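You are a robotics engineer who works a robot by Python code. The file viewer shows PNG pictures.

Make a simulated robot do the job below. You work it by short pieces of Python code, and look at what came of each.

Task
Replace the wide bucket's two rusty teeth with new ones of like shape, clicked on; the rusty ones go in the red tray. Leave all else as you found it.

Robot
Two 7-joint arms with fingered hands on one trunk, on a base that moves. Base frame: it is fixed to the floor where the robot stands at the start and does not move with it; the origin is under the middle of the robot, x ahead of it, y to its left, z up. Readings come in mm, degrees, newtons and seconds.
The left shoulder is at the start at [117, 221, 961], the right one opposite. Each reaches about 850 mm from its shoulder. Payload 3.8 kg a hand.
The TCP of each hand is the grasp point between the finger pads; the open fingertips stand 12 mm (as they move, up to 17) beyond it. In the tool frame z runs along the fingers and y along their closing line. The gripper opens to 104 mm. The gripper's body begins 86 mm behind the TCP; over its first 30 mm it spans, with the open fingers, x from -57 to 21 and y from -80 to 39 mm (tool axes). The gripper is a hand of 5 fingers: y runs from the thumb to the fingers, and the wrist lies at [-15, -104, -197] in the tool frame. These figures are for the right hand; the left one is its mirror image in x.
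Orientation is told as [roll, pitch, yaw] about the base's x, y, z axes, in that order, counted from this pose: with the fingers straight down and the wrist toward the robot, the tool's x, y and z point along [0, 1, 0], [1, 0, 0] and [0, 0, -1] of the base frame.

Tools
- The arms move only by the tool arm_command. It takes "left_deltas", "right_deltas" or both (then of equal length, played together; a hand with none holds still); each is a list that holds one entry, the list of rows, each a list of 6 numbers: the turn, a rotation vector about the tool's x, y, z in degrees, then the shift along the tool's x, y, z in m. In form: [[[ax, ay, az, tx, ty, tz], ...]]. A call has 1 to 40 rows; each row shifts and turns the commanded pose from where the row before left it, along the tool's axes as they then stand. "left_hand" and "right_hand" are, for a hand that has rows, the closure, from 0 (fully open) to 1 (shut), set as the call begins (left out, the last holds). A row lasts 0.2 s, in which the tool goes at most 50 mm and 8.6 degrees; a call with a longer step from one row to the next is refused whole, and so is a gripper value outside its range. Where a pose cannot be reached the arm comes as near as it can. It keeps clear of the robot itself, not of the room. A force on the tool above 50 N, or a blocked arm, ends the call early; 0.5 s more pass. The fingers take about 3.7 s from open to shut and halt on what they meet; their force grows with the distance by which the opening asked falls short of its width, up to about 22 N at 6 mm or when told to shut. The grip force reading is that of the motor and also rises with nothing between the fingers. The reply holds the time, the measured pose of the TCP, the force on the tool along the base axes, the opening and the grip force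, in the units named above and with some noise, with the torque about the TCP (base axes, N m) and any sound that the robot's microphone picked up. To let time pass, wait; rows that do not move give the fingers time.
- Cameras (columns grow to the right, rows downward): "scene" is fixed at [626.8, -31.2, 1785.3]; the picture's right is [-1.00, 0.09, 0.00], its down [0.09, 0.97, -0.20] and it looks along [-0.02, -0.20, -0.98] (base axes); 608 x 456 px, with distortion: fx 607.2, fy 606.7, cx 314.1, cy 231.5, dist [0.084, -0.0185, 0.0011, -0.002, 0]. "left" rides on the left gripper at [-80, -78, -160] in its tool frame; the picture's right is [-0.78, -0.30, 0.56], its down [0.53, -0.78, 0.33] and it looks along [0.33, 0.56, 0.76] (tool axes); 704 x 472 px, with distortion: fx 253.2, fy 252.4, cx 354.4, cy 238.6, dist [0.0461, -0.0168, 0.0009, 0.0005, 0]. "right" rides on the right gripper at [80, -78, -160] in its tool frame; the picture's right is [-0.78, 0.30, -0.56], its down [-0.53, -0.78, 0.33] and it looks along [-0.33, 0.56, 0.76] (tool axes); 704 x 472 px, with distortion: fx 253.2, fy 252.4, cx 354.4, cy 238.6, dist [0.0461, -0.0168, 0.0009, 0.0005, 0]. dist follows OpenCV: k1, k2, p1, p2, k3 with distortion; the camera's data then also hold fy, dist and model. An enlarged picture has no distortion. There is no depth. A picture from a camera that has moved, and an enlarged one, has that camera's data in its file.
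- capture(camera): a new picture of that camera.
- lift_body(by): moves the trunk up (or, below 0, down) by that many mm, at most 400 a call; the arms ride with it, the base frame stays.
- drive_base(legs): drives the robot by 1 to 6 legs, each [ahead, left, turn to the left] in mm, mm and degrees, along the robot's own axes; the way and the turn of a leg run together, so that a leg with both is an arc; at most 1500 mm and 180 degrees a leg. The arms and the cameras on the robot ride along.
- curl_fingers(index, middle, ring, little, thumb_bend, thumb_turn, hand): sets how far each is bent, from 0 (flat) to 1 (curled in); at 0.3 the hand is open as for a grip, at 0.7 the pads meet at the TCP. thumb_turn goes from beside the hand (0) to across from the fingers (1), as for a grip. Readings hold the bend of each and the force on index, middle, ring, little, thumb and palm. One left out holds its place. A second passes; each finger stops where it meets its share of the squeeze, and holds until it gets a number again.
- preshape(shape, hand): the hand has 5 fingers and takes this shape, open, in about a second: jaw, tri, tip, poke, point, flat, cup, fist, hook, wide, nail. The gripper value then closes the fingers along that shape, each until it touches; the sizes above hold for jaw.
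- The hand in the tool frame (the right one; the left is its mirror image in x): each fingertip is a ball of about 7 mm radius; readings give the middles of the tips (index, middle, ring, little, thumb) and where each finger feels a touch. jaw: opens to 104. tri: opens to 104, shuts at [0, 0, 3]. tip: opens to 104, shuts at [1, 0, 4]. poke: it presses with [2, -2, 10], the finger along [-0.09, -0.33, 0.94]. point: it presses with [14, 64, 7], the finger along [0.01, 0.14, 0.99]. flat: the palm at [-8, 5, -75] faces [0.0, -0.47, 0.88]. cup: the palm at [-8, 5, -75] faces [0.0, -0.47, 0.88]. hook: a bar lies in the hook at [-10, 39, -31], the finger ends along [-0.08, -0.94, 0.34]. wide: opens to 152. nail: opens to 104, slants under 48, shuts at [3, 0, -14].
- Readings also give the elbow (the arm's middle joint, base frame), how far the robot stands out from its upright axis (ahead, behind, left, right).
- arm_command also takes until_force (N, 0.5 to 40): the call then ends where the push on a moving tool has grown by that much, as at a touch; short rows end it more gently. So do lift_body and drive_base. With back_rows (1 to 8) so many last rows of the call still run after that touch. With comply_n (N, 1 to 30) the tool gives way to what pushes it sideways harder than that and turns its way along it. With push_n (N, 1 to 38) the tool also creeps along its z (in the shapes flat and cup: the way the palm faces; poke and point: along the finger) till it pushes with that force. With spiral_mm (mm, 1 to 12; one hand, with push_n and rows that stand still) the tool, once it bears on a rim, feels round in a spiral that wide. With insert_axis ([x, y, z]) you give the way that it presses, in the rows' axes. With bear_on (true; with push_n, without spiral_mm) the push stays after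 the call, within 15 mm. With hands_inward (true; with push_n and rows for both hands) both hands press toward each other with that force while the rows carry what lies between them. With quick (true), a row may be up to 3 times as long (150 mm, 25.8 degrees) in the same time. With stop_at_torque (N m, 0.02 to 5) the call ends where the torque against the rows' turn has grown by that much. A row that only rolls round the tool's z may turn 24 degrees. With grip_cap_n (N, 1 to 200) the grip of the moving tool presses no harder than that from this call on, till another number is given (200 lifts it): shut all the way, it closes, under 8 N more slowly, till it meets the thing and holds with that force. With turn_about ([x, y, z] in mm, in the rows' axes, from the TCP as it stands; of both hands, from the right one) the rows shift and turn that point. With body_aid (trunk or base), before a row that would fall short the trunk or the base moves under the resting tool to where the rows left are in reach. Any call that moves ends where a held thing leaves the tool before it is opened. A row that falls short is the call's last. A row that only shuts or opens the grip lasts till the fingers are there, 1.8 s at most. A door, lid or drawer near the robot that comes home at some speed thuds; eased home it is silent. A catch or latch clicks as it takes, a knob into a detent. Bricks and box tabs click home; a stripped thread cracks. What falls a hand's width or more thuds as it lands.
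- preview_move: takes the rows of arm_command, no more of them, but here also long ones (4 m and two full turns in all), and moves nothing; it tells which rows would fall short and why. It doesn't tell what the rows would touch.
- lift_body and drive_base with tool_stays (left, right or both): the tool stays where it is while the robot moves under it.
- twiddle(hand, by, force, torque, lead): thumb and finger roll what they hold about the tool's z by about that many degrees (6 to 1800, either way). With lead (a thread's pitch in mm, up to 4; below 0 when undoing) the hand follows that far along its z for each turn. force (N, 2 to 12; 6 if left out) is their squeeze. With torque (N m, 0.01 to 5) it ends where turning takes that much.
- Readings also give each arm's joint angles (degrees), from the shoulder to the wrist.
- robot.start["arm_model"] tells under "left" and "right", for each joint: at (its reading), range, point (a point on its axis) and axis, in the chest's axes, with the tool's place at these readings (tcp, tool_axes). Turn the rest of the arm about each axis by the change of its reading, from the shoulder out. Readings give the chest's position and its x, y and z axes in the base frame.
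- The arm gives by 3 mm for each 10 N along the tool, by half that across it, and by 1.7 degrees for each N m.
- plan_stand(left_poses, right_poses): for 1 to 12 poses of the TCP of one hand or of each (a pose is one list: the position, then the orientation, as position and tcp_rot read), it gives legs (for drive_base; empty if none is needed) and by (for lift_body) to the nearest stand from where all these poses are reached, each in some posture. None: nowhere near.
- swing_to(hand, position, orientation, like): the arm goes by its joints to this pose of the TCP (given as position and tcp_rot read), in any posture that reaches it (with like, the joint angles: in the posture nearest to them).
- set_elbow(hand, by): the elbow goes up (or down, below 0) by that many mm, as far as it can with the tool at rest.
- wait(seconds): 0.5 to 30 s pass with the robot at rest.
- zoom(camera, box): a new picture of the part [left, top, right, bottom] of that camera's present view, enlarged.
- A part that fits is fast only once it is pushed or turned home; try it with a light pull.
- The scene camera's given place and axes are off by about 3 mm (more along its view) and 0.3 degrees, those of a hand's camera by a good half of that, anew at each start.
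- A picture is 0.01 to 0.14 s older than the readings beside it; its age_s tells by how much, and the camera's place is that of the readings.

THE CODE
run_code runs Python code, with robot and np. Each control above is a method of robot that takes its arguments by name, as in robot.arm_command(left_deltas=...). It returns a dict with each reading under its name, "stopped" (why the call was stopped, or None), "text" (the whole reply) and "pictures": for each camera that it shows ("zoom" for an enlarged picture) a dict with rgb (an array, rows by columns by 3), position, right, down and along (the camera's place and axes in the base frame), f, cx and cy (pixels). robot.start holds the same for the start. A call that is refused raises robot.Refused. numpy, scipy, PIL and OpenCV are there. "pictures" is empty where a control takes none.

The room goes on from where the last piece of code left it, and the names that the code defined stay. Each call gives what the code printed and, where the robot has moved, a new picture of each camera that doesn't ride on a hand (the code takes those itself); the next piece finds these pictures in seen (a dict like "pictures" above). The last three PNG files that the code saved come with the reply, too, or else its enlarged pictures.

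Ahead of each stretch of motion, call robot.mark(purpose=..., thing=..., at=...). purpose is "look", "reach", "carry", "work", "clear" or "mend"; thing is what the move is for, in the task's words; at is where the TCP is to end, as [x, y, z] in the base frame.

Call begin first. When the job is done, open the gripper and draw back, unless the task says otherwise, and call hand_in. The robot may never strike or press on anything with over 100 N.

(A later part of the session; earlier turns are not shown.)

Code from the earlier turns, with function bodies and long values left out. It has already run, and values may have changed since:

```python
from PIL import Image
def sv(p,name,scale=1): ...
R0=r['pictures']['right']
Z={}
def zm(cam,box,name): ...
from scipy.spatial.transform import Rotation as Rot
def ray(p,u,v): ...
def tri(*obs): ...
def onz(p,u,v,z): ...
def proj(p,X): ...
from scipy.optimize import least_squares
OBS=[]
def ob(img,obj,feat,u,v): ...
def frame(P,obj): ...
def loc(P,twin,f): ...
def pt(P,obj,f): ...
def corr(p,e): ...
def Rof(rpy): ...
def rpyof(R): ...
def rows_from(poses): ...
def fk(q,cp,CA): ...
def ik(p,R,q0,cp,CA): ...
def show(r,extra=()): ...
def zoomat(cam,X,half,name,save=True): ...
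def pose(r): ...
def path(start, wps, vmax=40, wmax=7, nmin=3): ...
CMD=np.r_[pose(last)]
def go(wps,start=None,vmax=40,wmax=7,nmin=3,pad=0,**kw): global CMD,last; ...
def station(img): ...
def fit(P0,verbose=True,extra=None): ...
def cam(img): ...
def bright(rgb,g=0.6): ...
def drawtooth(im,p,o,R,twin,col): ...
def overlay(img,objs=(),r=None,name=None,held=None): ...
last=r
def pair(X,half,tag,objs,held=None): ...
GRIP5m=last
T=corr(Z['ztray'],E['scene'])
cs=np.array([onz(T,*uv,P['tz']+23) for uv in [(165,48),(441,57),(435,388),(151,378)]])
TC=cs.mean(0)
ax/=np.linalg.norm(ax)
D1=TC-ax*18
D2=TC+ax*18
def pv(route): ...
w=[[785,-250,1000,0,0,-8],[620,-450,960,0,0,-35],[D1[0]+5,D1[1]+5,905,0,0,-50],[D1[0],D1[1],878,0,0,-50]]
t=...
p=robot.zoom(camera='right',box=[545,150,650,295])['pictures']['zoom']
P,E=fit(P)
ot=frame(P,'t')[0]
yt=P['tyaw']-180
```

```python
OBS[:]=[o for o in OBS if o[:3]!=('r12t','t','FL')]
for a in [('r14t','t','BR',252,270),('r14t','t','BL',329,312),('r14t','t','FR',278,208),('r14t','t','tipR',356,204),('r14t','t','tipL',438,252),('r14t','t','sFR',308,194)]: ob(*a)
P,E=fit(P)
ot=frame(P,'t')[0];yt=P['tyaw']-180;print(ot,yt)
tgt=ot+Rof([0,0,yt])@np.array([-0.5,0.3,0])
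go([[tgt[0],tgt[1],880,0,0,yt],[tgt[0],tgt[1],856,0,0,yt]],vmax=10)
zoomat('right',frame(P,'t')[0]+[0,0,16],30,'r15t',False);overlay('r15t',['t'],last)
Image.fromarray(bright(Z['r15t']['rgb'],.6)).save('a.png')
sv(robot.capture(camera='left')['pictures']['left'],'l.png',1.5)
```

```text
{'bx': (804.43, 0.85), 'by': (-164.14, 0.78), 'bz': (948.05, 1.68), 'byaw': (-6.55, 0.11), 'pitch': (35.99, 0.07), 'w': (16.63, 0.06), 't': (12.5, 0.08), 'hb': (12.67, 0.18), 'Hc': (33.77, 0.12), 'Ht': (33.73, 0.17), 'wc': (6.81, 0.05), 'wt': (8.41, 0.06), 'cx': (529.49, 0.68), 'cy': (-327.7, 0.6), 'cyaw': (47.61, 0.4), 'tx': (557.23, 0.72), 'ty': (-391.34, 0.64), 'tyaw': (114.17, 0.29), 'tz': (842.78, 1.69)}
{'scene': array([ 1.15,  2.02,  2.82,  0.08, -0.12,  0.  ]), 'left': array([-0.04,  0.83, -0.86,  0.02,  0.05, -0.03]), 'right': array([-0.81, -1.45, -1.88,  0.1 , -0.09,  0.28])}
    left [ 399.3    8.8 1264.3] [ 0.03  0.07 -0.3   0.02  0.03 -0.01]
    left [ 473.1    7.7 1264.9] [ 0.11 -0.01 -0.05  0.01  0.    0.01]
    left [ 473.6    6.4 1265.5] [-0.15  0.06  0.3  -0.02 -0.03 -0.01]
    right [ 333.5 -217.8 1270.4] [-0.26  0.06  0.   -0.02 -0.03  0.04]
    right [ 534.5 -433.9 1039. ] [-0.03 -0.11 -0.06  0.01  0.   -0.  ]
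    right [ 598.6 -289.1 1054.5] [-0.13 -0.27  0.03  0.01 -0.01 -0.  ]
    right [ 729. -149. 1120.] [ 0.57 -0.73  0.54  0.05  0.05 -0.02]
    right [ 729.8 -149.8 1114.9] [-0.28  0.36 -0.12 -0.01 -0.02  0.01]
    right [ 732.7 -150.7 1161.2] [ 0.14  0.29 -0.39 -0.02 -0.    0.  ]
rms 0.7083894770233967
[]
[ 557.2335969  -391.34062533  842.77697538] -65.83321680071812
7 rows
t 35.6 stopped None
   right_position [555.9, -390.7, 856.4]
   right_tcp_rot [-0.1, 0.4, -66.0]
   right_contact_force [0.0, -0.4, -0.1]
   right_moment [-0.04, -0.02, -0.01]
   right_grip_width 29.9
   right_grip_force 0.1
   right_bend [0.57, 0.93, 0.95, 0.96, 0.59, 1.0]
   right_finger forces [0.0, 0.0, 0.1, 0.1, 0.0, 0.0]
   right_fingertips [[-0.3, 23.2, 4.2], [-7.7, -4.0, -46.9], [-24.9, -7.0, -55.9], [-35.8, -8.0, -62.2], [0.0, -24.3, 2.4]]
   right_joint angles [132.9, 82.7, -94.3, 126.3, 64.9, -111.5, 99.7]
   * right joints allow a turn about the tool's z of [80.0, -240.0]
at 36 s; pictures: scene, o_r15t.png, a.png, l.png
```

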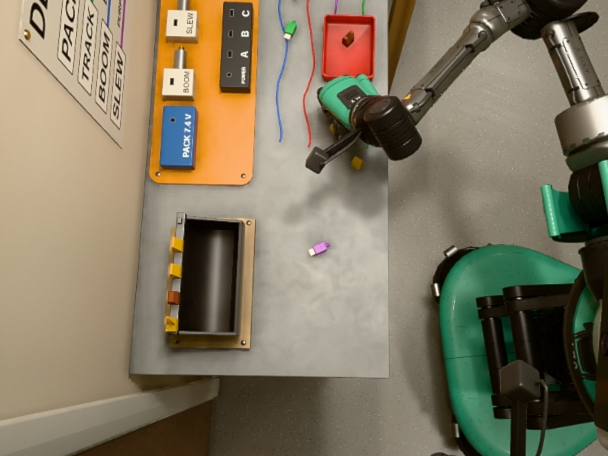

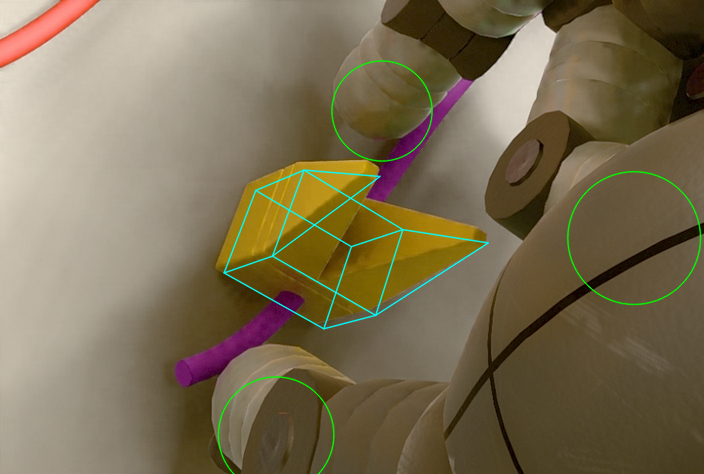

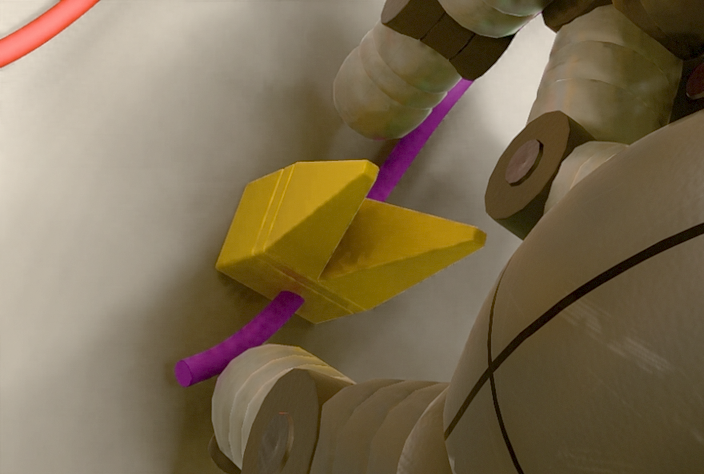

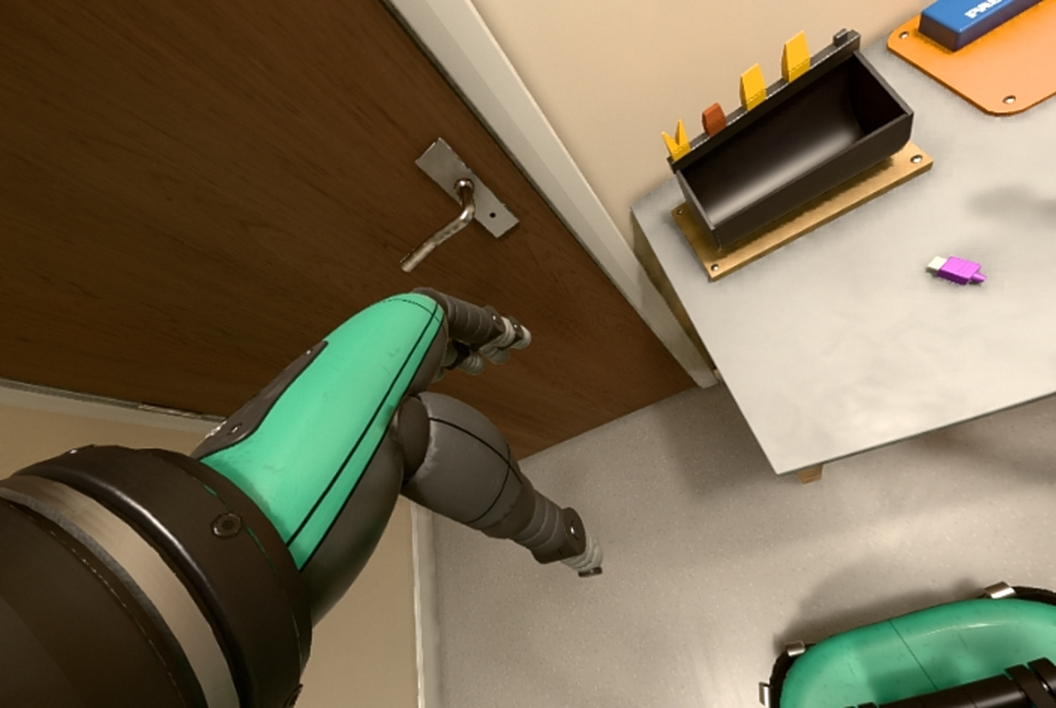

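```python
# camera mount in the tool frame
def mount(p,r):
    tp,rp=pose(r);R=Rof(rp);return R.T@(p['position']-tp),R.T@np.stack([p['right'],p['down'],p['along']],1)
ms=[mount(Z['r15t'],last),mount(Z['r10'],GRIP5m),mount(R0,robot.start)]
for m in ms: print(m[0].round(2),Rot.from_matrix(m[1]).as_rotvec(degrees=True).round(2))
MR=Rot.from_matrix([m[1] for m in ms]).mean().as_matrix();MP=np.array([80,-78,-160.])
ER=E['right'].copy()
def toolcam(img):
    q=dict(Z[img]);q['position']=MP;q['right'],q['down'],q['along']=MR.T;return corr(q,ER)
RT=np.array([[0,1,0],[1,0,0],[0,0,-1.]])  # tooth axes (a,b,c) in the tool frame
def pnp(img,pts,rotsig=0.3,x0=(0,0,10)):
    p=toolcam(img)
    def f(x):
        R=Rot.from_rotvec(np.radians(x[3:])).as_matrix()@RT
        return np.r_[np.concatenate([(proj(p,x[:3]+R@(loc(P,tw,ft)+[0,db,0]))[0]-[u,v])/1.5 for tw,db,ft,u,v in pts]),x[3:]/rotsig]
    s=least_squares(f,np.r_[x0,0,0,0.]);sd=np.sqrt(np.diag(np.linalg.inv(s.jac.T@s.jac)))
    print(img,'pos',s.x[:3].round(2),'rot',s.x[3:].round(2),'sd',sd.round(2),'rms',np.sqrt((s.fun**2).mean()).round(2));return s.x
pnp('r9',[(o[1]==5,(5-o[1])*36.,o[2],o[3],o[4]) for o in OBS if o[0]=='r9'])
pnp('r10',[(False,36,'FR',112,209),(False,36,'tipR',270,70),(True,0,'FL',254,297),(True,0,'BL',287,197),(True,0,'sBL',341,175)])
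pts=[(True,0,'FL',216,267),(True,0,'FR',315,324),(True,0,'BL',248,184),(True,0,'sBL',299,161),(True,0,'tipL',371,168),(True,0,'tipR',481,238),(True,0,'sFR',368,310)]
pnp('r15t',pts)
for a in [('r15t','t','BR',216,267),('r15t','t','BL',315,324),('r15t','t','FR',248,184),('r15t','t','tipR',371,168),('r15t','t','tipL',481,238),('r15t','t','sFR',299,161)]: ob(*a)
P,E=fit(P,False);c=cam('r15t');t=toolcam('r15t')
Mc=np.stack([c['right'],c['down'],c['along']],1);Mt=np.stack([t['right'],t['down'],t['along']],1)
print('bundle: tooth in tool',(t['position']+Mt@Mc.T@(frame(P,'t')[0]-c['position'])).round(2),P['tz'],P['bz'],E['right'].round(2))
c=cam('r9');Mc=np.stack([c['right'],c['down'],c['along']],1)
print('bundle: r9 tooth in tool',(t['position']+Mt@Mc.T@(frame(P,5)[0]-c['position'])).round(2))
```

```text
[  80.86  -76.43 -160.81] [-38.59  38.74 143.67]
[  78.89  -75.84 -160.03] [-38.72  38.41 143.44]
[  77.32  -75.5  -161.04] [-38.54  38.57 143.66]
r9 pos [ 2.33 -1.7   6.97] rot [ 0.   -0.01  0.  ] sd [0.3  0.36 0.79 0.25 0.19 0.22] rms 0.58
r10 pos [ 2.88 -2.29  7.63] rot [0.41 0.05 0.26] sd [0.44 0.51 1.09 0.24 0.2  0.25] rms 1.45
r15t pos [ 1.73 -0.94 13.41] rot [-0.2   0.02  0.21] sd [0.47 0.45 0.96 0.23 0.23 0.26] rms 0.68
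bundle: tooth in tool [ 1.24 -0.48 14.38] 842.7808796706098 947.455645761076 [-0.21 -1.06 -1.26  0.14 -0.14  0.31]
bundle: r9 tooth in tool [ 2.29 -1.76  7.06]
at 36 s; pictures: none, as the robot has not moved
```

```python
t=toolcam('r15t');print('tips by camera',onz(t,378,100,4.2),onz(t,262,398,2.4),onz(toolcam('r9'),428,158,3.8),onz(toolcam('r9'),335,405,3.3))
d=Rof(CMD[3:])@np.array([-0.2,1.5,2.0])
robot.mark(purpose='reach',thing='new twin-point tooth',at=[float(x) for x in CMD[:3]+d])
go([CMD+np.r_[d,0,0,0]],nmin=2,pad=2,right_hand=1.0)
zoomat('right',frame(P,'t')[0]+[0,0,16],24,'r16t',False);overlay('r16t',['t'],last)
Image.fromarray(bright(Z['r16t']['rgb'],.6)).save('a.png')
```

```text
tips by camera [ 0.2 22.   4.2] [  2.7 -23.3   2.4] [ 0.7 19.9  3.8] [  2.  -21.3   3.3]
4 rows
t 36.9 stopped None
   right_position [557.0, -391.7, 855.0]
   right_tcp_rot [-0.1, 0.4, -65.9]
   right_contact_force [-0.3, -0.7, 0.5]
   right_moment [-0.01, 0.01, -0.01]
   right_grip_width 7.7
   right_grip_force 22.1
   right_bend [0.68, 0.95, 0.97, 0.98, 0.67, 1.0]
   right_finger forces [18.7, 0.0, 0.0, 0.0, 18.8, 0.1]
   right_fingertips [[2.9, 10.1, 3.7], [-8.0, -4.1, -50.3], [-24.6, -7.1, -57.7], [-35.2, -7.9, -64.3], [-1.7, -10.6, 1.8]]
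   right_joint angles [132.6, 82.9, -94.4, 126.3, 64.6, -111.1, 99.6]
   * right_mean force [-0.09, 0.2, 0.7]
   * right_touch [[2.5, 6.5, 4.7], None, None, None, [-0.6, -7.0, 3.5]]
   * right joints allow a turn about the tool's z of [80.0, -240.0]
at 37 s; pictures: scene, o_r16t.png, a.png
```

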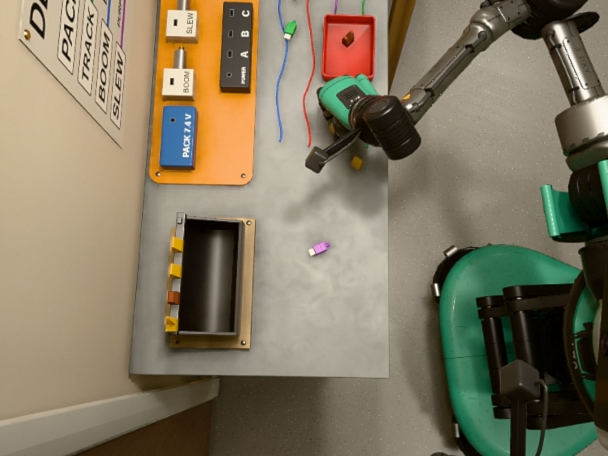

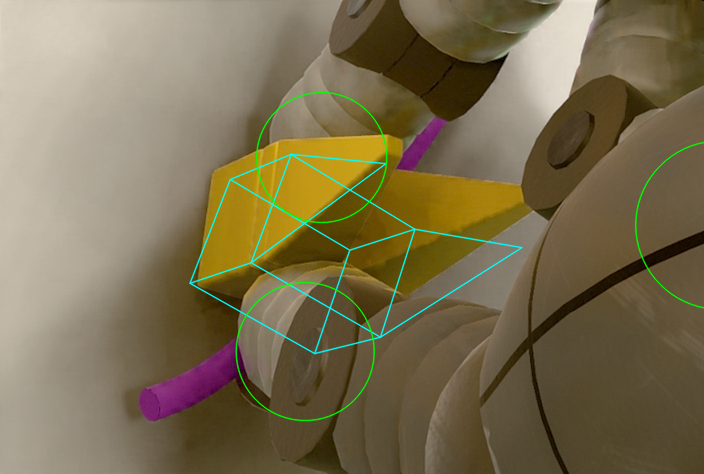

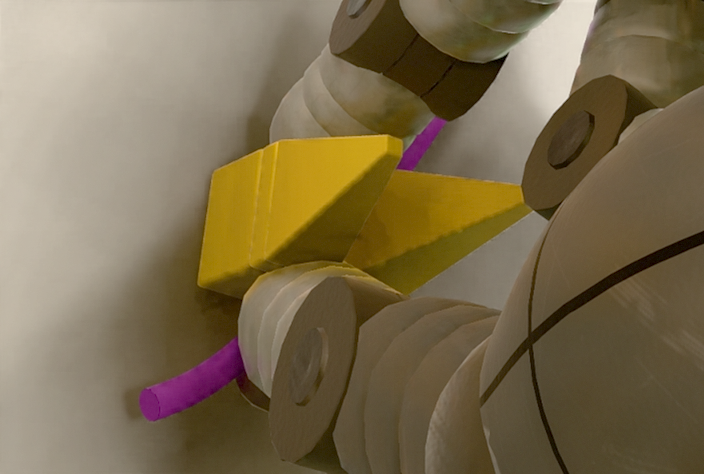

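```python
pts=[(True,0,'FL',198,286),(True,0,'BL',212,171),(True,0,'sBL',279,140),(True,0,'tipL',394,146),(True,0,'sFR',406,295),(True,0,'sFL',266,260)]
x=pnp('r16t',pts,rotsig=20)
robot.mark(purpose='carry',thing='new twin-point tooth to the bare peg',at=[797,-237,985])
go([CMD+[0,0,45,0,0,0]],vmax=18)
Xh=np.array(last['right_position'])
zoomat('right',Xh+[0,0,4],24,'r17t',False)
Image.fromarray(bright(Z['r17t']['rgb'],.6)).save('a.png')
sv(robot.capture(camera='right')['pictures']['right'],'r.png',1.5)
```

```text
r16t pos [ 3.89 -3.22  7.  ] rot [  2.21   0.96 -15.12] sd [0.5  0.48 1.12 0.36 0.36 0.48] rms 0.7
6 rows
t 38.6 stopped None
   right_position [556.1, -392.0, 900.8]
   right_tcp_rot [-0.1, 0.4, -65.9]
   right_contact_force [0.0, -0.6, -0.1]
   right_moment [0.01, -0.01, -0.03]
   right_grip_width 6.3
   right_grip_force 21.8
   right_bend [0.68, 1.0, 1.0, 1.0, 0.67, 1.0]
   right_finger forces [21.6, 0.0, 0.0, 0.1, 21.5, 0.1]
   right_fingertips [[0.8, 10.6, 4.0], [-7.7, -3.1, -56.7], [-25.4, -5.4, -63.9], [-36.9, -5.8, -70.0], [1.5, -11.2, 2.7]]
   right_joint angles [143.6, 80.1, -97.7, 122.8, 69.2, -115.4, 96.6]
   * right_touch [[0.7, 5.7, 4.2], None, None, None, [0.8, -7.2, 3.1]]
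   * right joints allow a turn about the tool's z of [0.0, -210.0]
at 39 s; pictures: scene, a.png, r.png
```

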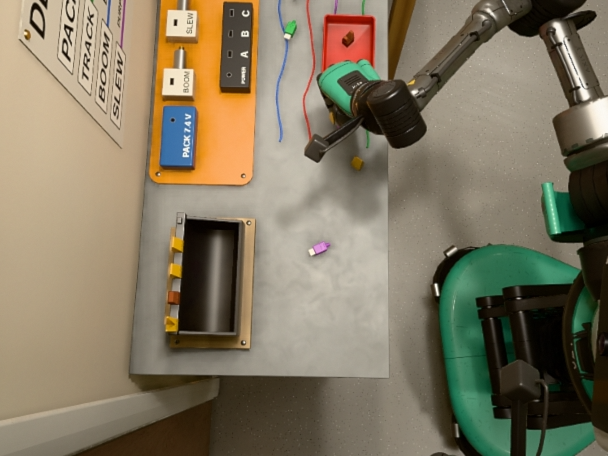

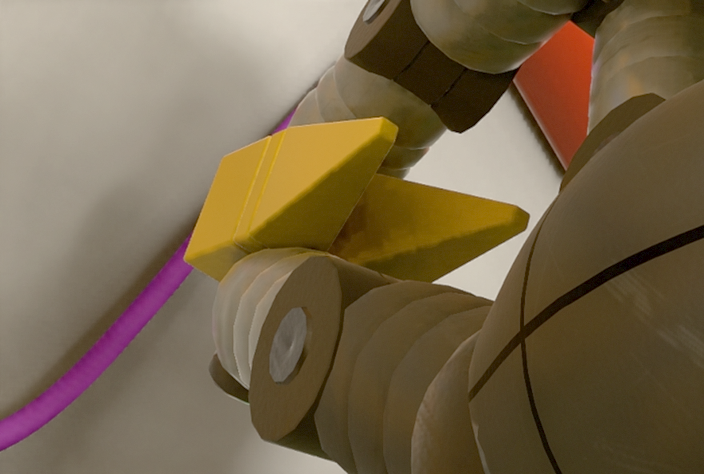

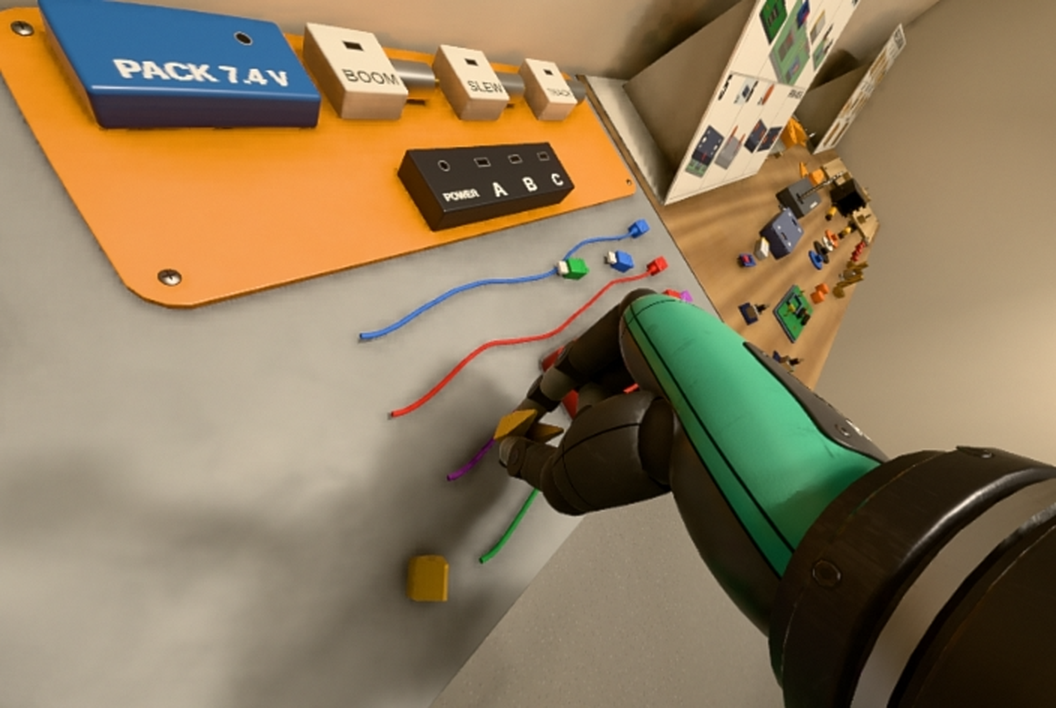

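```python
pts=[(True,0,'FL',183,259),(True,0,'BL',223,157),(True,0,'sBL',286,128),(True,0,'tipL',389,127),(True,0,'tipR',522,217)]
x=pnp('r17t',pts,rotsig=10)
go([[575,-380,925,0,0,-60],[680,-305,985,0,0,-28],[775,-247,998,0,0,-8],[797.2,-237.6,983,0,0,-6.5]],vmax=36)
pair(frame(P,5)[0]+[0,10,28],38,'18',[4,5])
```

```text
r17t pos [ 2.9  -2.04 10.46] rot [2.02 1.14 1.14] sd [0.48 0.53 1.14 0.4  0.43 0.61] rms 0.31
13 rows
t 41.7 stopped None
   right_position [798.1, -237.6, 983.8]
   right_tcp_rot [-0.1, 0.1, -6.7]
   right_contact_force [0.2, -0.6, 0.7]
   right_moment [0.0, 0.0, -0.04]
   right_grip_width 6.3
   right_grip_force 22.1
   right_bend [0.68, 1.0, 1.0, 1.0, 0.67, 1.0]
   right_finger forces [21.8, 0.1, 0.0, 0.0, 21.9, 0.0]
   right_fingertips [[0.8, 10.6, 4.0], [-7.7, -3.1, -56.7], [-25.4, -5.4, -63.9], [-36.9, -5.8, -70.0], [1.5, -11.2, 2.7]]
   right_joint angles [135.3, 37.8, -88.8, 67.7, 79.2, -81.2, 36.2]
   * right_touch [[0.6, 6.6, 3.8], None, None, None, [0.5, -7.0, 2.4]]
   * right joints allow a turn about the tool's z of [70.0, -60.0]
at 42 s; pictures: scene, o_r18.png, o_l18.png, raw.png
```

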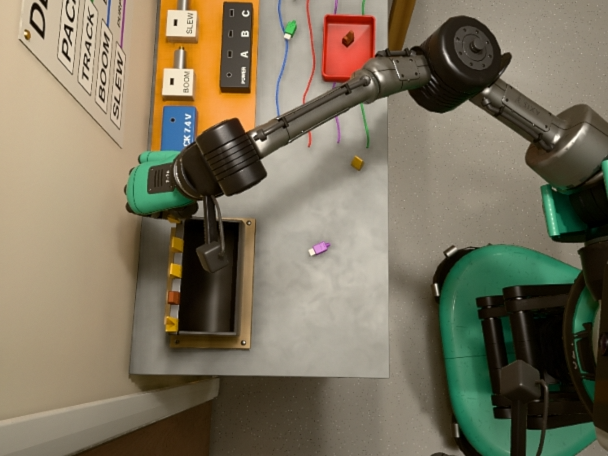

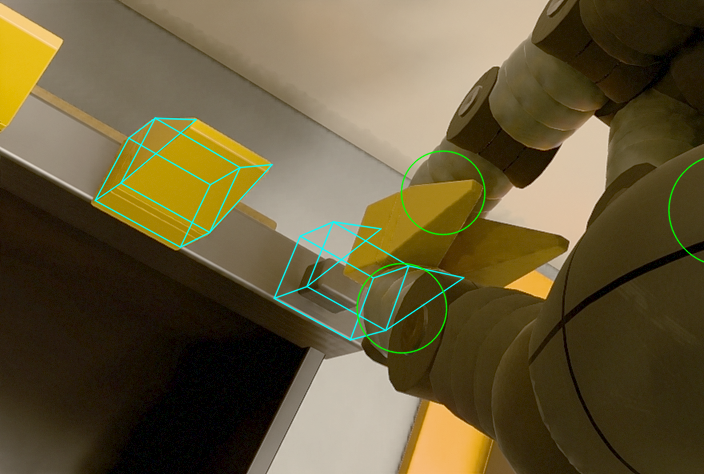

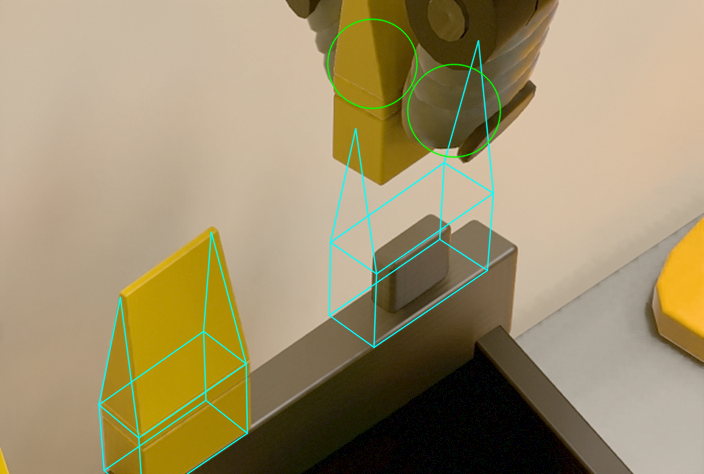

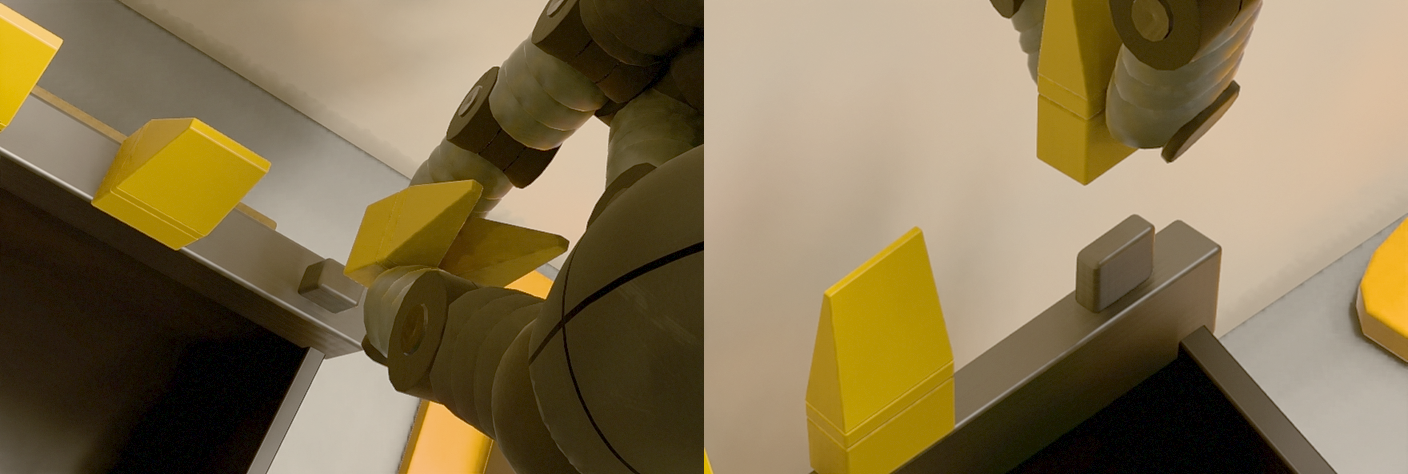

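```python
zoomat('left',frame(P,5)[0]+[0,0,38],22,'l18h',False)
zoomat('right',frame(P,5)[0]+[0,0,36],20,'r18h',False)
zoomat('right',frame(P,4)[0]+[0,18,12],32,'r18n',False)
for n,k in zip('abc',['l18h','r18h','r18n']): Image.fromarray(bright(Z[k]['rgb'],.6)).save(n+'.png')
```

```text
at 42 s; pictures: a.png, b.png, c.png
```

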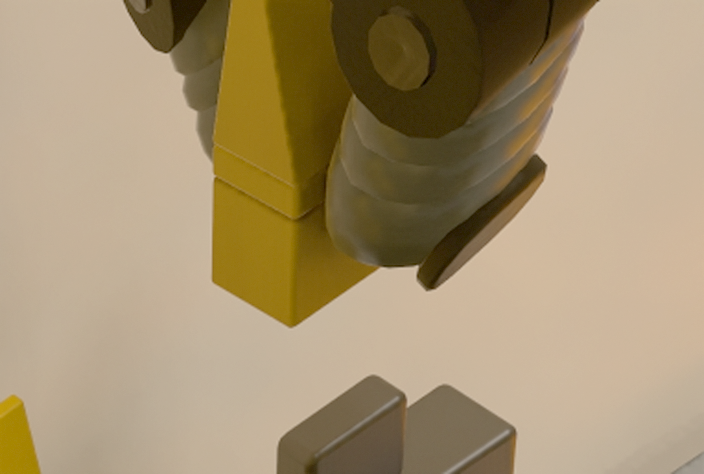

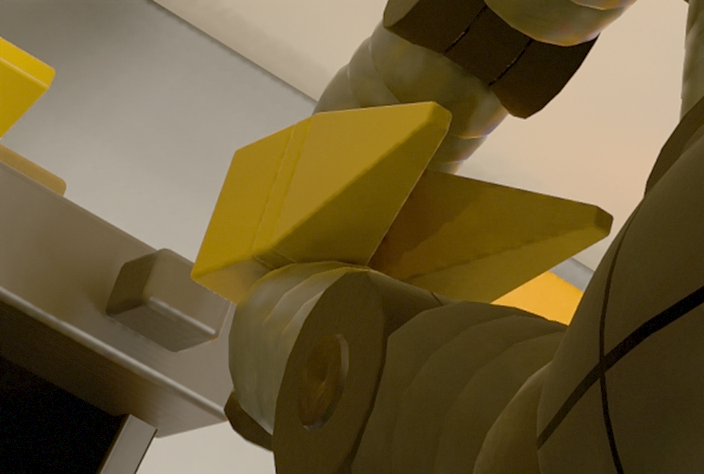

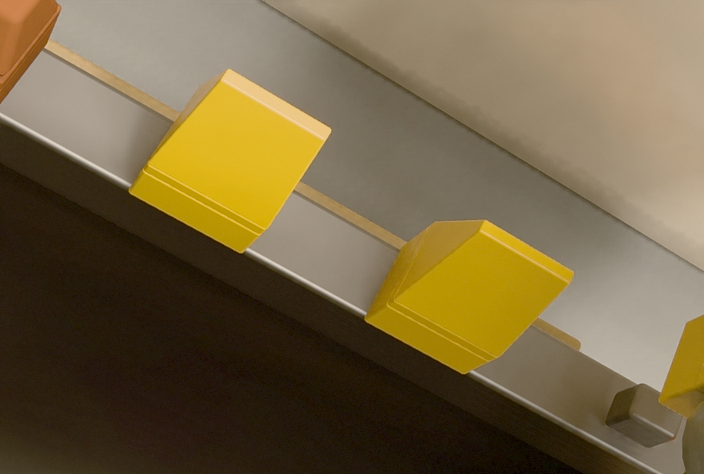

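```python
for a in [('r18n',3,'FL',128,191),('r18n',3,'FR',243,254),('r18n',3,'tipL',226,75),('r18n',3,'tipR',328,133),('r18n',4,'FL',364,320),('r18n',4,'FR',465,375),('r18n',4,'tipL',483,225),('r18n',4,'tipR',571,277),('r18n',4,'sBL',436,222),
 ('l18',4,'tipL',122,295),('l18',4,'tipR',215,228),('l18',4,'FR',251,428),('l18',4,'sBL',103,401),('l18',4,'sFL',143,434),('l18',4,'sFR',250,361)]: ob(*a)
P,E=fit(P)
def heldfit(pts,slot,twin,h0=25):
    o,Rb=frame(P,slot);C={i:cam(i) for i in {p[0] for p in pts}}
    def f(x):
        R=Rb@Rot.from_rotvec(np.radians(x[3:])).as_matrix()
        return np.concatenate([(proj(C[i],o+Rb@x[:3]+R@loc(P,twin,ft))[0]-[u,v])/2 for i,ft,u,v in pts])
    s=least_squares(f,[0,0,h0,0,0,0.]);sd=np.sqrt(np.diag(np.linalg.inv(s.jac.T@s.jac)))
    print('held in slot frame',s.x.round(2),'sd',sd.round(2),'res',s.fun.round(1));x=s.x
    return x,(o+Rb@x[:3],Rb@Rot.from_rotvec(np.radians(x[3:])).as_matrix(),twin)
x,H=heldfit([('l18h','FL',292,328),('l18h','BL',211,281),('l18h','sBL',215,144),('l18h','sFL',296,186),('r18h','FL',190,277),('r18h','BL',235,151),('r18h','sBL',314,113),('r18h','tipL',441,112),('r18h','tipR',604,221),('r18h','sFL',272,247)],5,True)
o5,R5=frame(P,5)
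X,e=tri((cam('l18'),413,238),(cam('r18h'),190,291));print('peg top',R5.T@(X-o5),e)
overlay('l18h',[5],held=H);overlay('r18h',[5],held=H)
```

```text
{'bx': (804.78, 0.8), 'by': (-164.51, 0.73), 'bz': (947.79, 1.55), 'byaw': (-6.55, 0.11), 'pitch': (36.0, 0.07), 'w': (16.65, 0.06), 't': (12.56, 0.08), 'hb': (12.78, 0.15), 'Hc': (33.77, 0.12), 'Ht': (33.75, 0.16), 'wc': (6.82, 0.04), 'wt': (8.44, 0.06), 'cx': (529.73, 0.67), 'cy': (-328.06, 0.58), 'cyaw': (47.55, 0.39), 'tx': (557.48, 0.72), 'ty': (-391.72, 0.62), 'tyaw': (114.0, 0.26), 'tz': (842.47, 1.56)}
{'scene': array([ 1.07,  1.82,  2.94,  0.08, -0.13,  0.01]), 'left': array([ 0.12,  0.65, -0.79,  0.02,  0.03, -0.03]), 'right': array([-0.46, -1.42, -1.4 ,  0.11, -0.08,  0.3 ])}
    left [ 399.3    8.8 1264.3] [ 0.12  0.02 -0.29  0.02  0.05 -0.01]
    left [ 473.1    7.7 1264.9] [ 0.16 -0.03 -0.11  0.01  0.01  0.02]
    left [ 473.3    6.4 1265.7] [-0.16  0.07  0.09 -0.01 -0.03  0.  ]
    left [ 473.6    6.4 1265.5] [-0.1   0.04  0.24 -0.01 -0.02 -0.01]
    right [ 333.5 -217.8 1270.4] [-0.33  0.14 -0.05 -0.02 -0.04  0.03]
    right [ 534.5 -433.9 1039. ] [-0.15 -0.34 -0.2   0.01 -0.    0.  ]
    right [ 598.6 -289.1 1054.5] [-0.5  -0.54 -0.01  0.01 -0.02  0.  ]
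    right [ 599.4 -288.9 1017.6] [ 0.42  0.47  0.22 -0.01  0.02 -0.01]
    right [ 729. -149. 1120.] [ 0.48 -0.77  0.46  0.05  0.04 -0.02]
    right [ 729.8 -149.8 1114.9] [-0.39  0.32 -0.16 -0.02 -0.03  0.01]
    right [ 729.8 -149.  1145. ] [ 0.35 -0.08  0.13  0.01  0.02  0.01]
    right [ 732.7 -150.7 1161.2] [ 0.05  0.28 -0.44 -0.02 -0.01  0.  ]
rms 0.7300991132465313
[]
held in slot frame [ 0.24  0.18 26.17  1.25  2.44  0.14] sd [0.19 0.14 0.22 0.29 0.32 0.46] res [-0.4 -0.2  0.6  0.8 -0.4 -0.6 -0.3  0.  -0.  -0.   0.4  0.1  0.6  1.
  0.2  1.3  0.2 -1.2 -0.9 -0.7]
peg top [-0.10266697  0.33961327  8.91439304] [0.3, 0.3]
at 42 s; pictures: o_l18h.png, o_r18h.png
```

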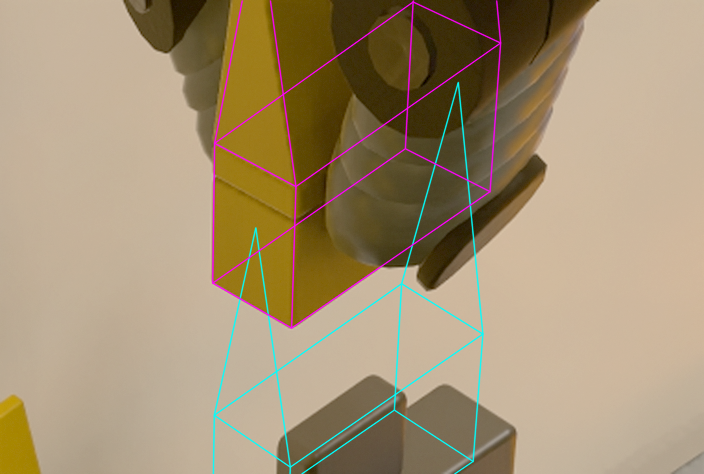

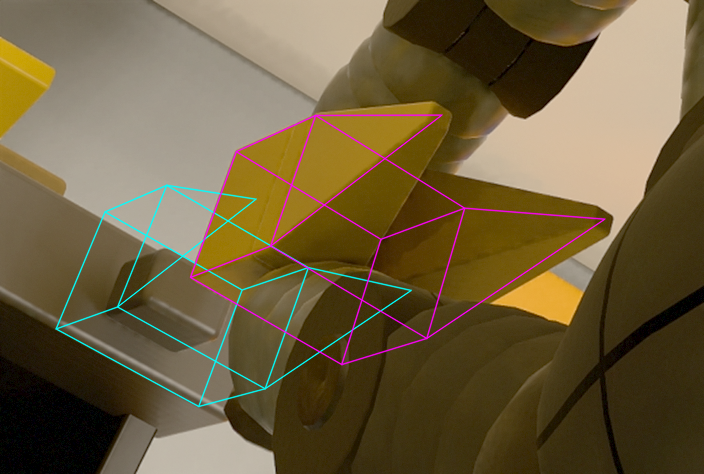

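```python
def aligned(x,slot,h,off=(0,0),gain=1.0):
    o,Rb=frame(P,slot)
    dR=Rb@Rot.from_rotvec(-gain*np.radians(x[3:])).as_matrix()@Rb.T
    R=Rof(CMD[3:]);arm=R@np.array([1,-0.5,10.5])
    d=Rb@(np.array([off[0],off[1],h])-x[:3])
    return np.r_[CMD[:3]+d+arm-dR@arm,rpyof(dR@R)]
tg=aligned(x,5,11.5,(0,0.2));print(tg)
robot.mark(purpose='carry',thing='new twin-point tooth to the bare peg',at=[float(v) for v in tg[:3]])
go([tg],vmax=6)
zoomat('left',frame(P,5)[0]+[0,12,18],30,'l19',False)
zoomat('right',frame(P,5)[0]+[0,14,18],28,'r19',False)
for n,k in zip('ab',['l19','r19']): Image.fromarray(bright(Z[k]['rgb'],.6)).save(n+'.png')
```

```text
[ 796.53962045 -237.27193919  968.36594724   -1.25211435   -2.43779802
   -6.6119963 ]
6 rows
t 43.2 stopped None
   right_position [798.0, -235.6, 969.6]
   right_tcp_rot [-1.1, -2.3, -6.5]
   right_contact_force [-0.5, 0.0, -0.8]
   right_moment [-0.03, 0.01, 0.01]
   right_grip_width 6.3
   right_grip_force 21.9
   right_bend [0.68, 1.0, 1.0, 1.0, 0.67, 1.0]
   right_finger forces [21.8, 0.1, 0.0, 0.0, 21.8, 0.0]
   right_fingertips [[0.8, 10.6, 4.0], [-7.7, -3.1, -56.7], [-25.4, -5.4, -63.9], [-36.9, -5.8, -70.0], [1.5, -11.2, 2.7]]
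   right_joint angles [135.5, 40.4, -91.7, 73.4, 77.5, -77.9, 39.6]
   * right_touch [[1.2, 6.1, 4.4], None, None, None, [1.1, -7.3, 3.7]]
   * right joints allow a turn about the tool's z of [80.0, -70.0]
at 43 s; pictures: scene, a.png, b.png
```

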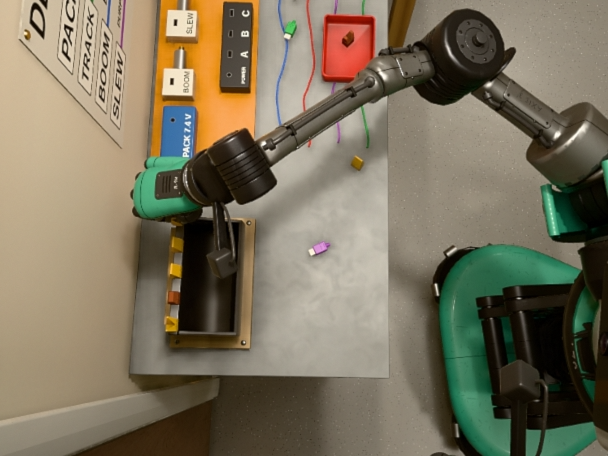

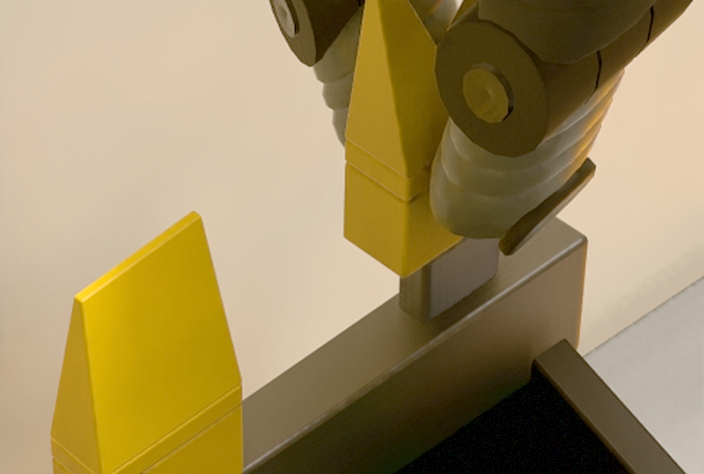

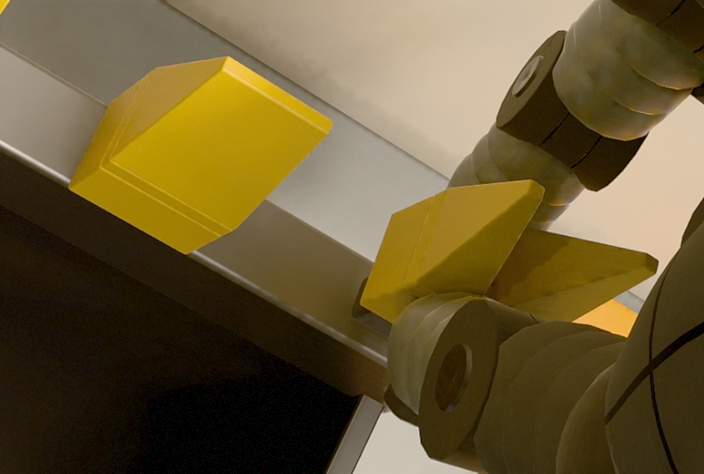

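```python
for a in [('r19',4,'FL',68,188),('r19',4,'FR',186,255),('r19',4,'tipL',226,62),('r19',4,'tipR',329,126),('r19',4,'sBL',157,67),('r19',4,'sFL',111,159),('r19',4,'sFR',235,229),
 ('l19',4,'tipL',78,298),('l19',4,'tipR',197,212),('l19',4,'sBL',51,435),('l19',4,'sFR',241,382)]: ob(*a)
P,E=fit(P,False)
x,H=heldfit([('l19','FL',404,278),('l19','BL',344,236),('l19','sBL',346,138),('l19','sFL',408,179),('r19','FL',360,304),('r19','BL',392,215),('r19','sBL',449,188),('r19','tipL',538,187),('r19','tipR',652,263)],5,True,11)
overlay('l19',[4,5],held=H);overlay('r19',[4,5],held=H)
```

```text
held in slot frame [ 0.69  0.29 11.07  0.33  0.1  -0.02] sd [0.33 0.22 0.37 0.4  0.45 0.66] res [-0.3  0.2  0.1  0.9  0.1 -0.3 -0.4 -0.9  0.1 -0.3  0.5  0.1  0.1  0.5
 -0.5  0.5  0.  -0.4]
at 43 s; pictures: o_l19.png, o_r19.png
```

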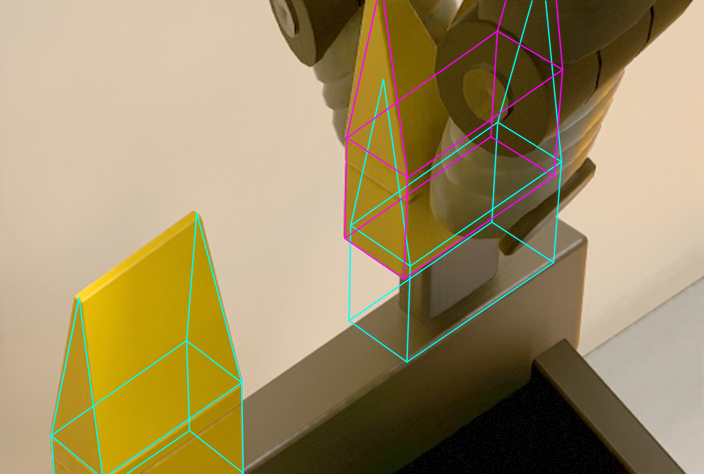

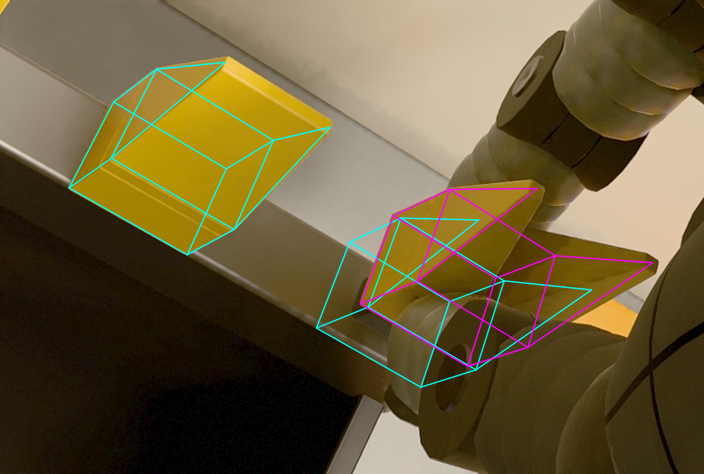

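```python
t1=aligned(x,5,9.8,(0,0.15),0);t2=aligned(x,5,2.0,(0,0.15),0);SEAT=aligned(x,5,0,(0,0.15),0)
robot.mark(purpose='work',thing='new twin-point tooth, pressed on its peg',at=[float(v) for v in SEAT[:3]])
r=go([t1,t2],vmax=3,until_force=7)
if r['stopped'] is None and r['right_contact_force'][2]<5:
    r=go([SEAT-[0,0,5,0,0,0]],vmax=2.5,until_force=16)
print(SEAT,CMD)
pair(frame(P,5)[0]+[0,12,16],30,'20',[4,5])
```

```text
6 rows
t 44.7 stopped None
   right_position [795.6, -236.9, 960.5]
   right_tcp_rot [-1.1, -2.3, -6.5]
   right_contact_force [1.9, 0.8, 0.6]
   right_moment [-0.04, 0.0, -0.04]
   right_grip_width 6.0
   right_grip_force 22.0
   right_bend [0.67, 1.0, 1.0, 1.0, 0.67, 1.0]
   right_finger forces [22.9, 0.1, 0.0, 0.0, 20.7, 0.0]
   right_fingertips [[0.8, 10.6, 4.0], [-7.7, -3.1, -56.7], [-25.4, -5.4, -63.9], [-36.9, -5.8, -70.0], [0.1, -11.7, 3.2]]
   right_joint angles [134.8, 41.3, -91.8, 75.0, 76.9, -77.3, 40.5]
   * right_touch [[0.9, 6.2, 4.2], None, None, None, [0.3, -6.7, 2.9]]
   * right joints allow a turn about the tool's z of [80.0, -70.0]
6 rows
t 46.1 stopped None
   right_position [797.3, -235.9, 958.4]
   right_tcp_rot [-1.0, -2.6, -6.4]
   right_contact_force [1.5, -1.3, 6.5]
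   right_moment [-0.03, 0.01, -0.02]
   right_grip_width 6.0
   right_grip_force 22.1
   right_bend [0.67, 1.0, 1.0, 1.0, 0.67, 1.0]
   right_finger forces [23.6, 0.0, 0.0, 0.0, 22.5, 0.0]
   right_fingertips [[0.8, 10.6, 4.0], [-7.7, -3.1, -56.7], [-25.4, -5.4, -63.9], [-36.9, -5.8, -70.0], [0.1, -11.7, 3.2]]
   right_joint angles [134.3, 41.5, -91.7, 75.4, 76.5, -76.8, 40.9]
   * right_touch [[1.1, 5.6, 3.7], None, None, None, [0.2, -7.2, 2.6]]
   * right joints allow a turn about the tool's z of [80.0, -70.0]
   * heard snap
[ 795.83319407 -237.33195615  957.29200583   -1.25211435   -2.43779802
   -6.6119963 ] [ 795.83319407 -237.33195615  952.29200583   -1.25211435   -2.43779802
   -6.6119963 ]
at 46 s; pictures: scene, o_r20.png, o_l20.png, raw.png
```

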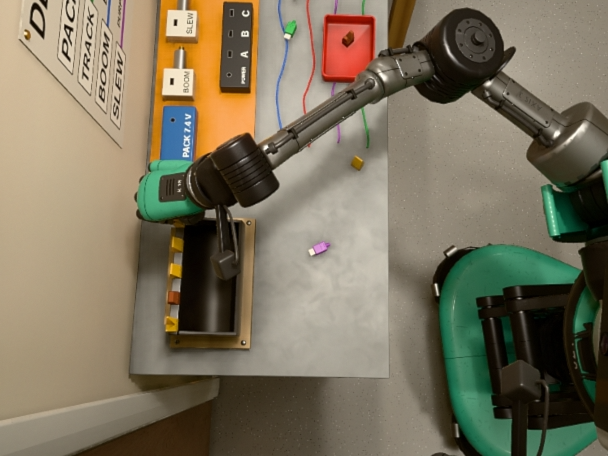

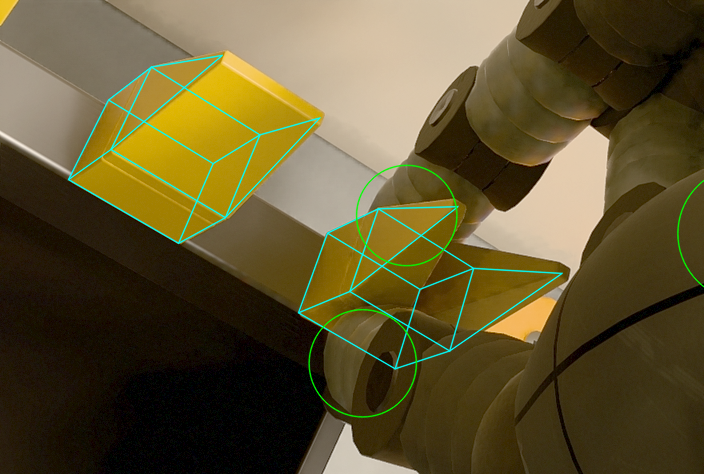

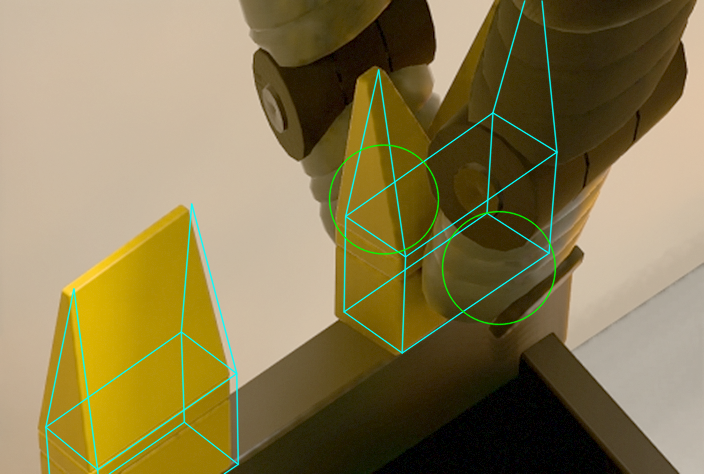

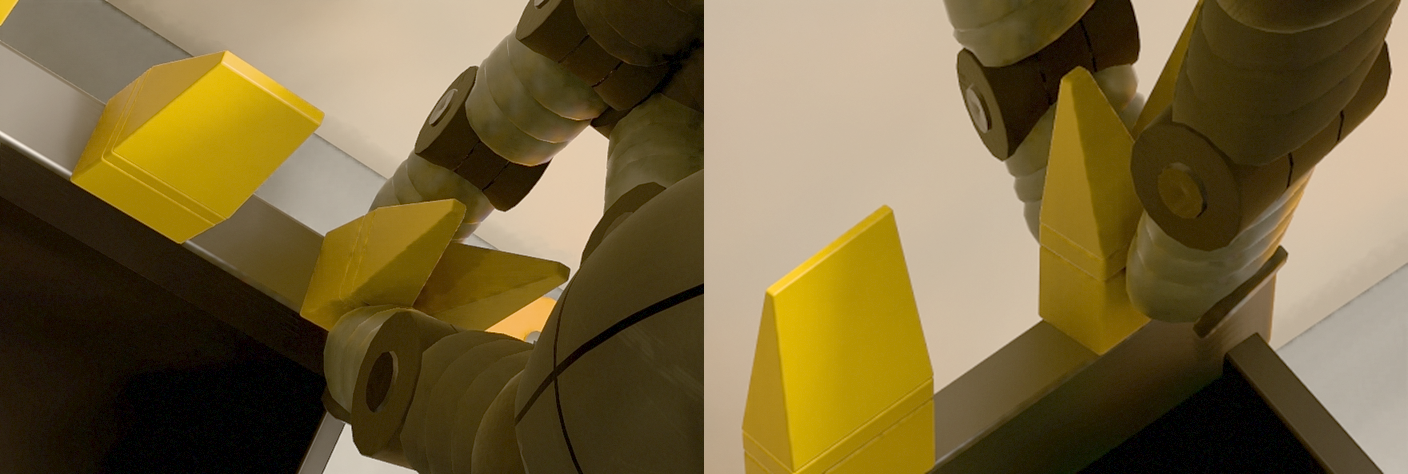

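```python
robot.mark(purpose='work',thing='new twin-point tooth, light pull to check',at=[float(v) for v in SEAT[:3]+[0,0,2.5]])
r=go([SEAT+[0.3,0,2.5,0,0,0]],vmax=4,pad=3)
pair(frame(P,5)[0]+[0,12,16],30,'21',[4,5])
```

```text
8 rows
t 47.8 stopped None
   right_position [795.8, -237.1, 959.2]
   right_tcp_rot [-1.1, -2.3, -6.5]
   right_contact_force [0.8, -0.1, -3.8]
   right_moment [0.0, -0.02, 0.03]
   right_grip_width 5.9
   right_grip_force 22.6
   right_bend [0.67, 1.0, 1.0, 1.0, 0.67, 1.0]
   right_finger forces [21.9, 0.1, 0.0, 0.0, 21.3, 0.0]
   right_fingertips [[0.8, 10.6, 4.0], [-7.7, -3.1, -56.7], [-25.4, -5.4, -63.9], [-36.9, -5.8, -70.0], [0.1, -11.7, 3.2]]
   right_joint angles [134.5, 41.3, -91.5, 75.2, 76.6, -77.4, 40.6]
   * right_mean force [0.71, 0.27, -3.36]
   * right_touch [[1.0, 6.1, 3.8], None, None, None, [-0.3, -7.4, 3.1]]
   * right joints allow a turn about the tool's z of [80.0, -70.0]
at 48 s; pictures: scene, o_r21.png, o_l21.png, raw.png
```

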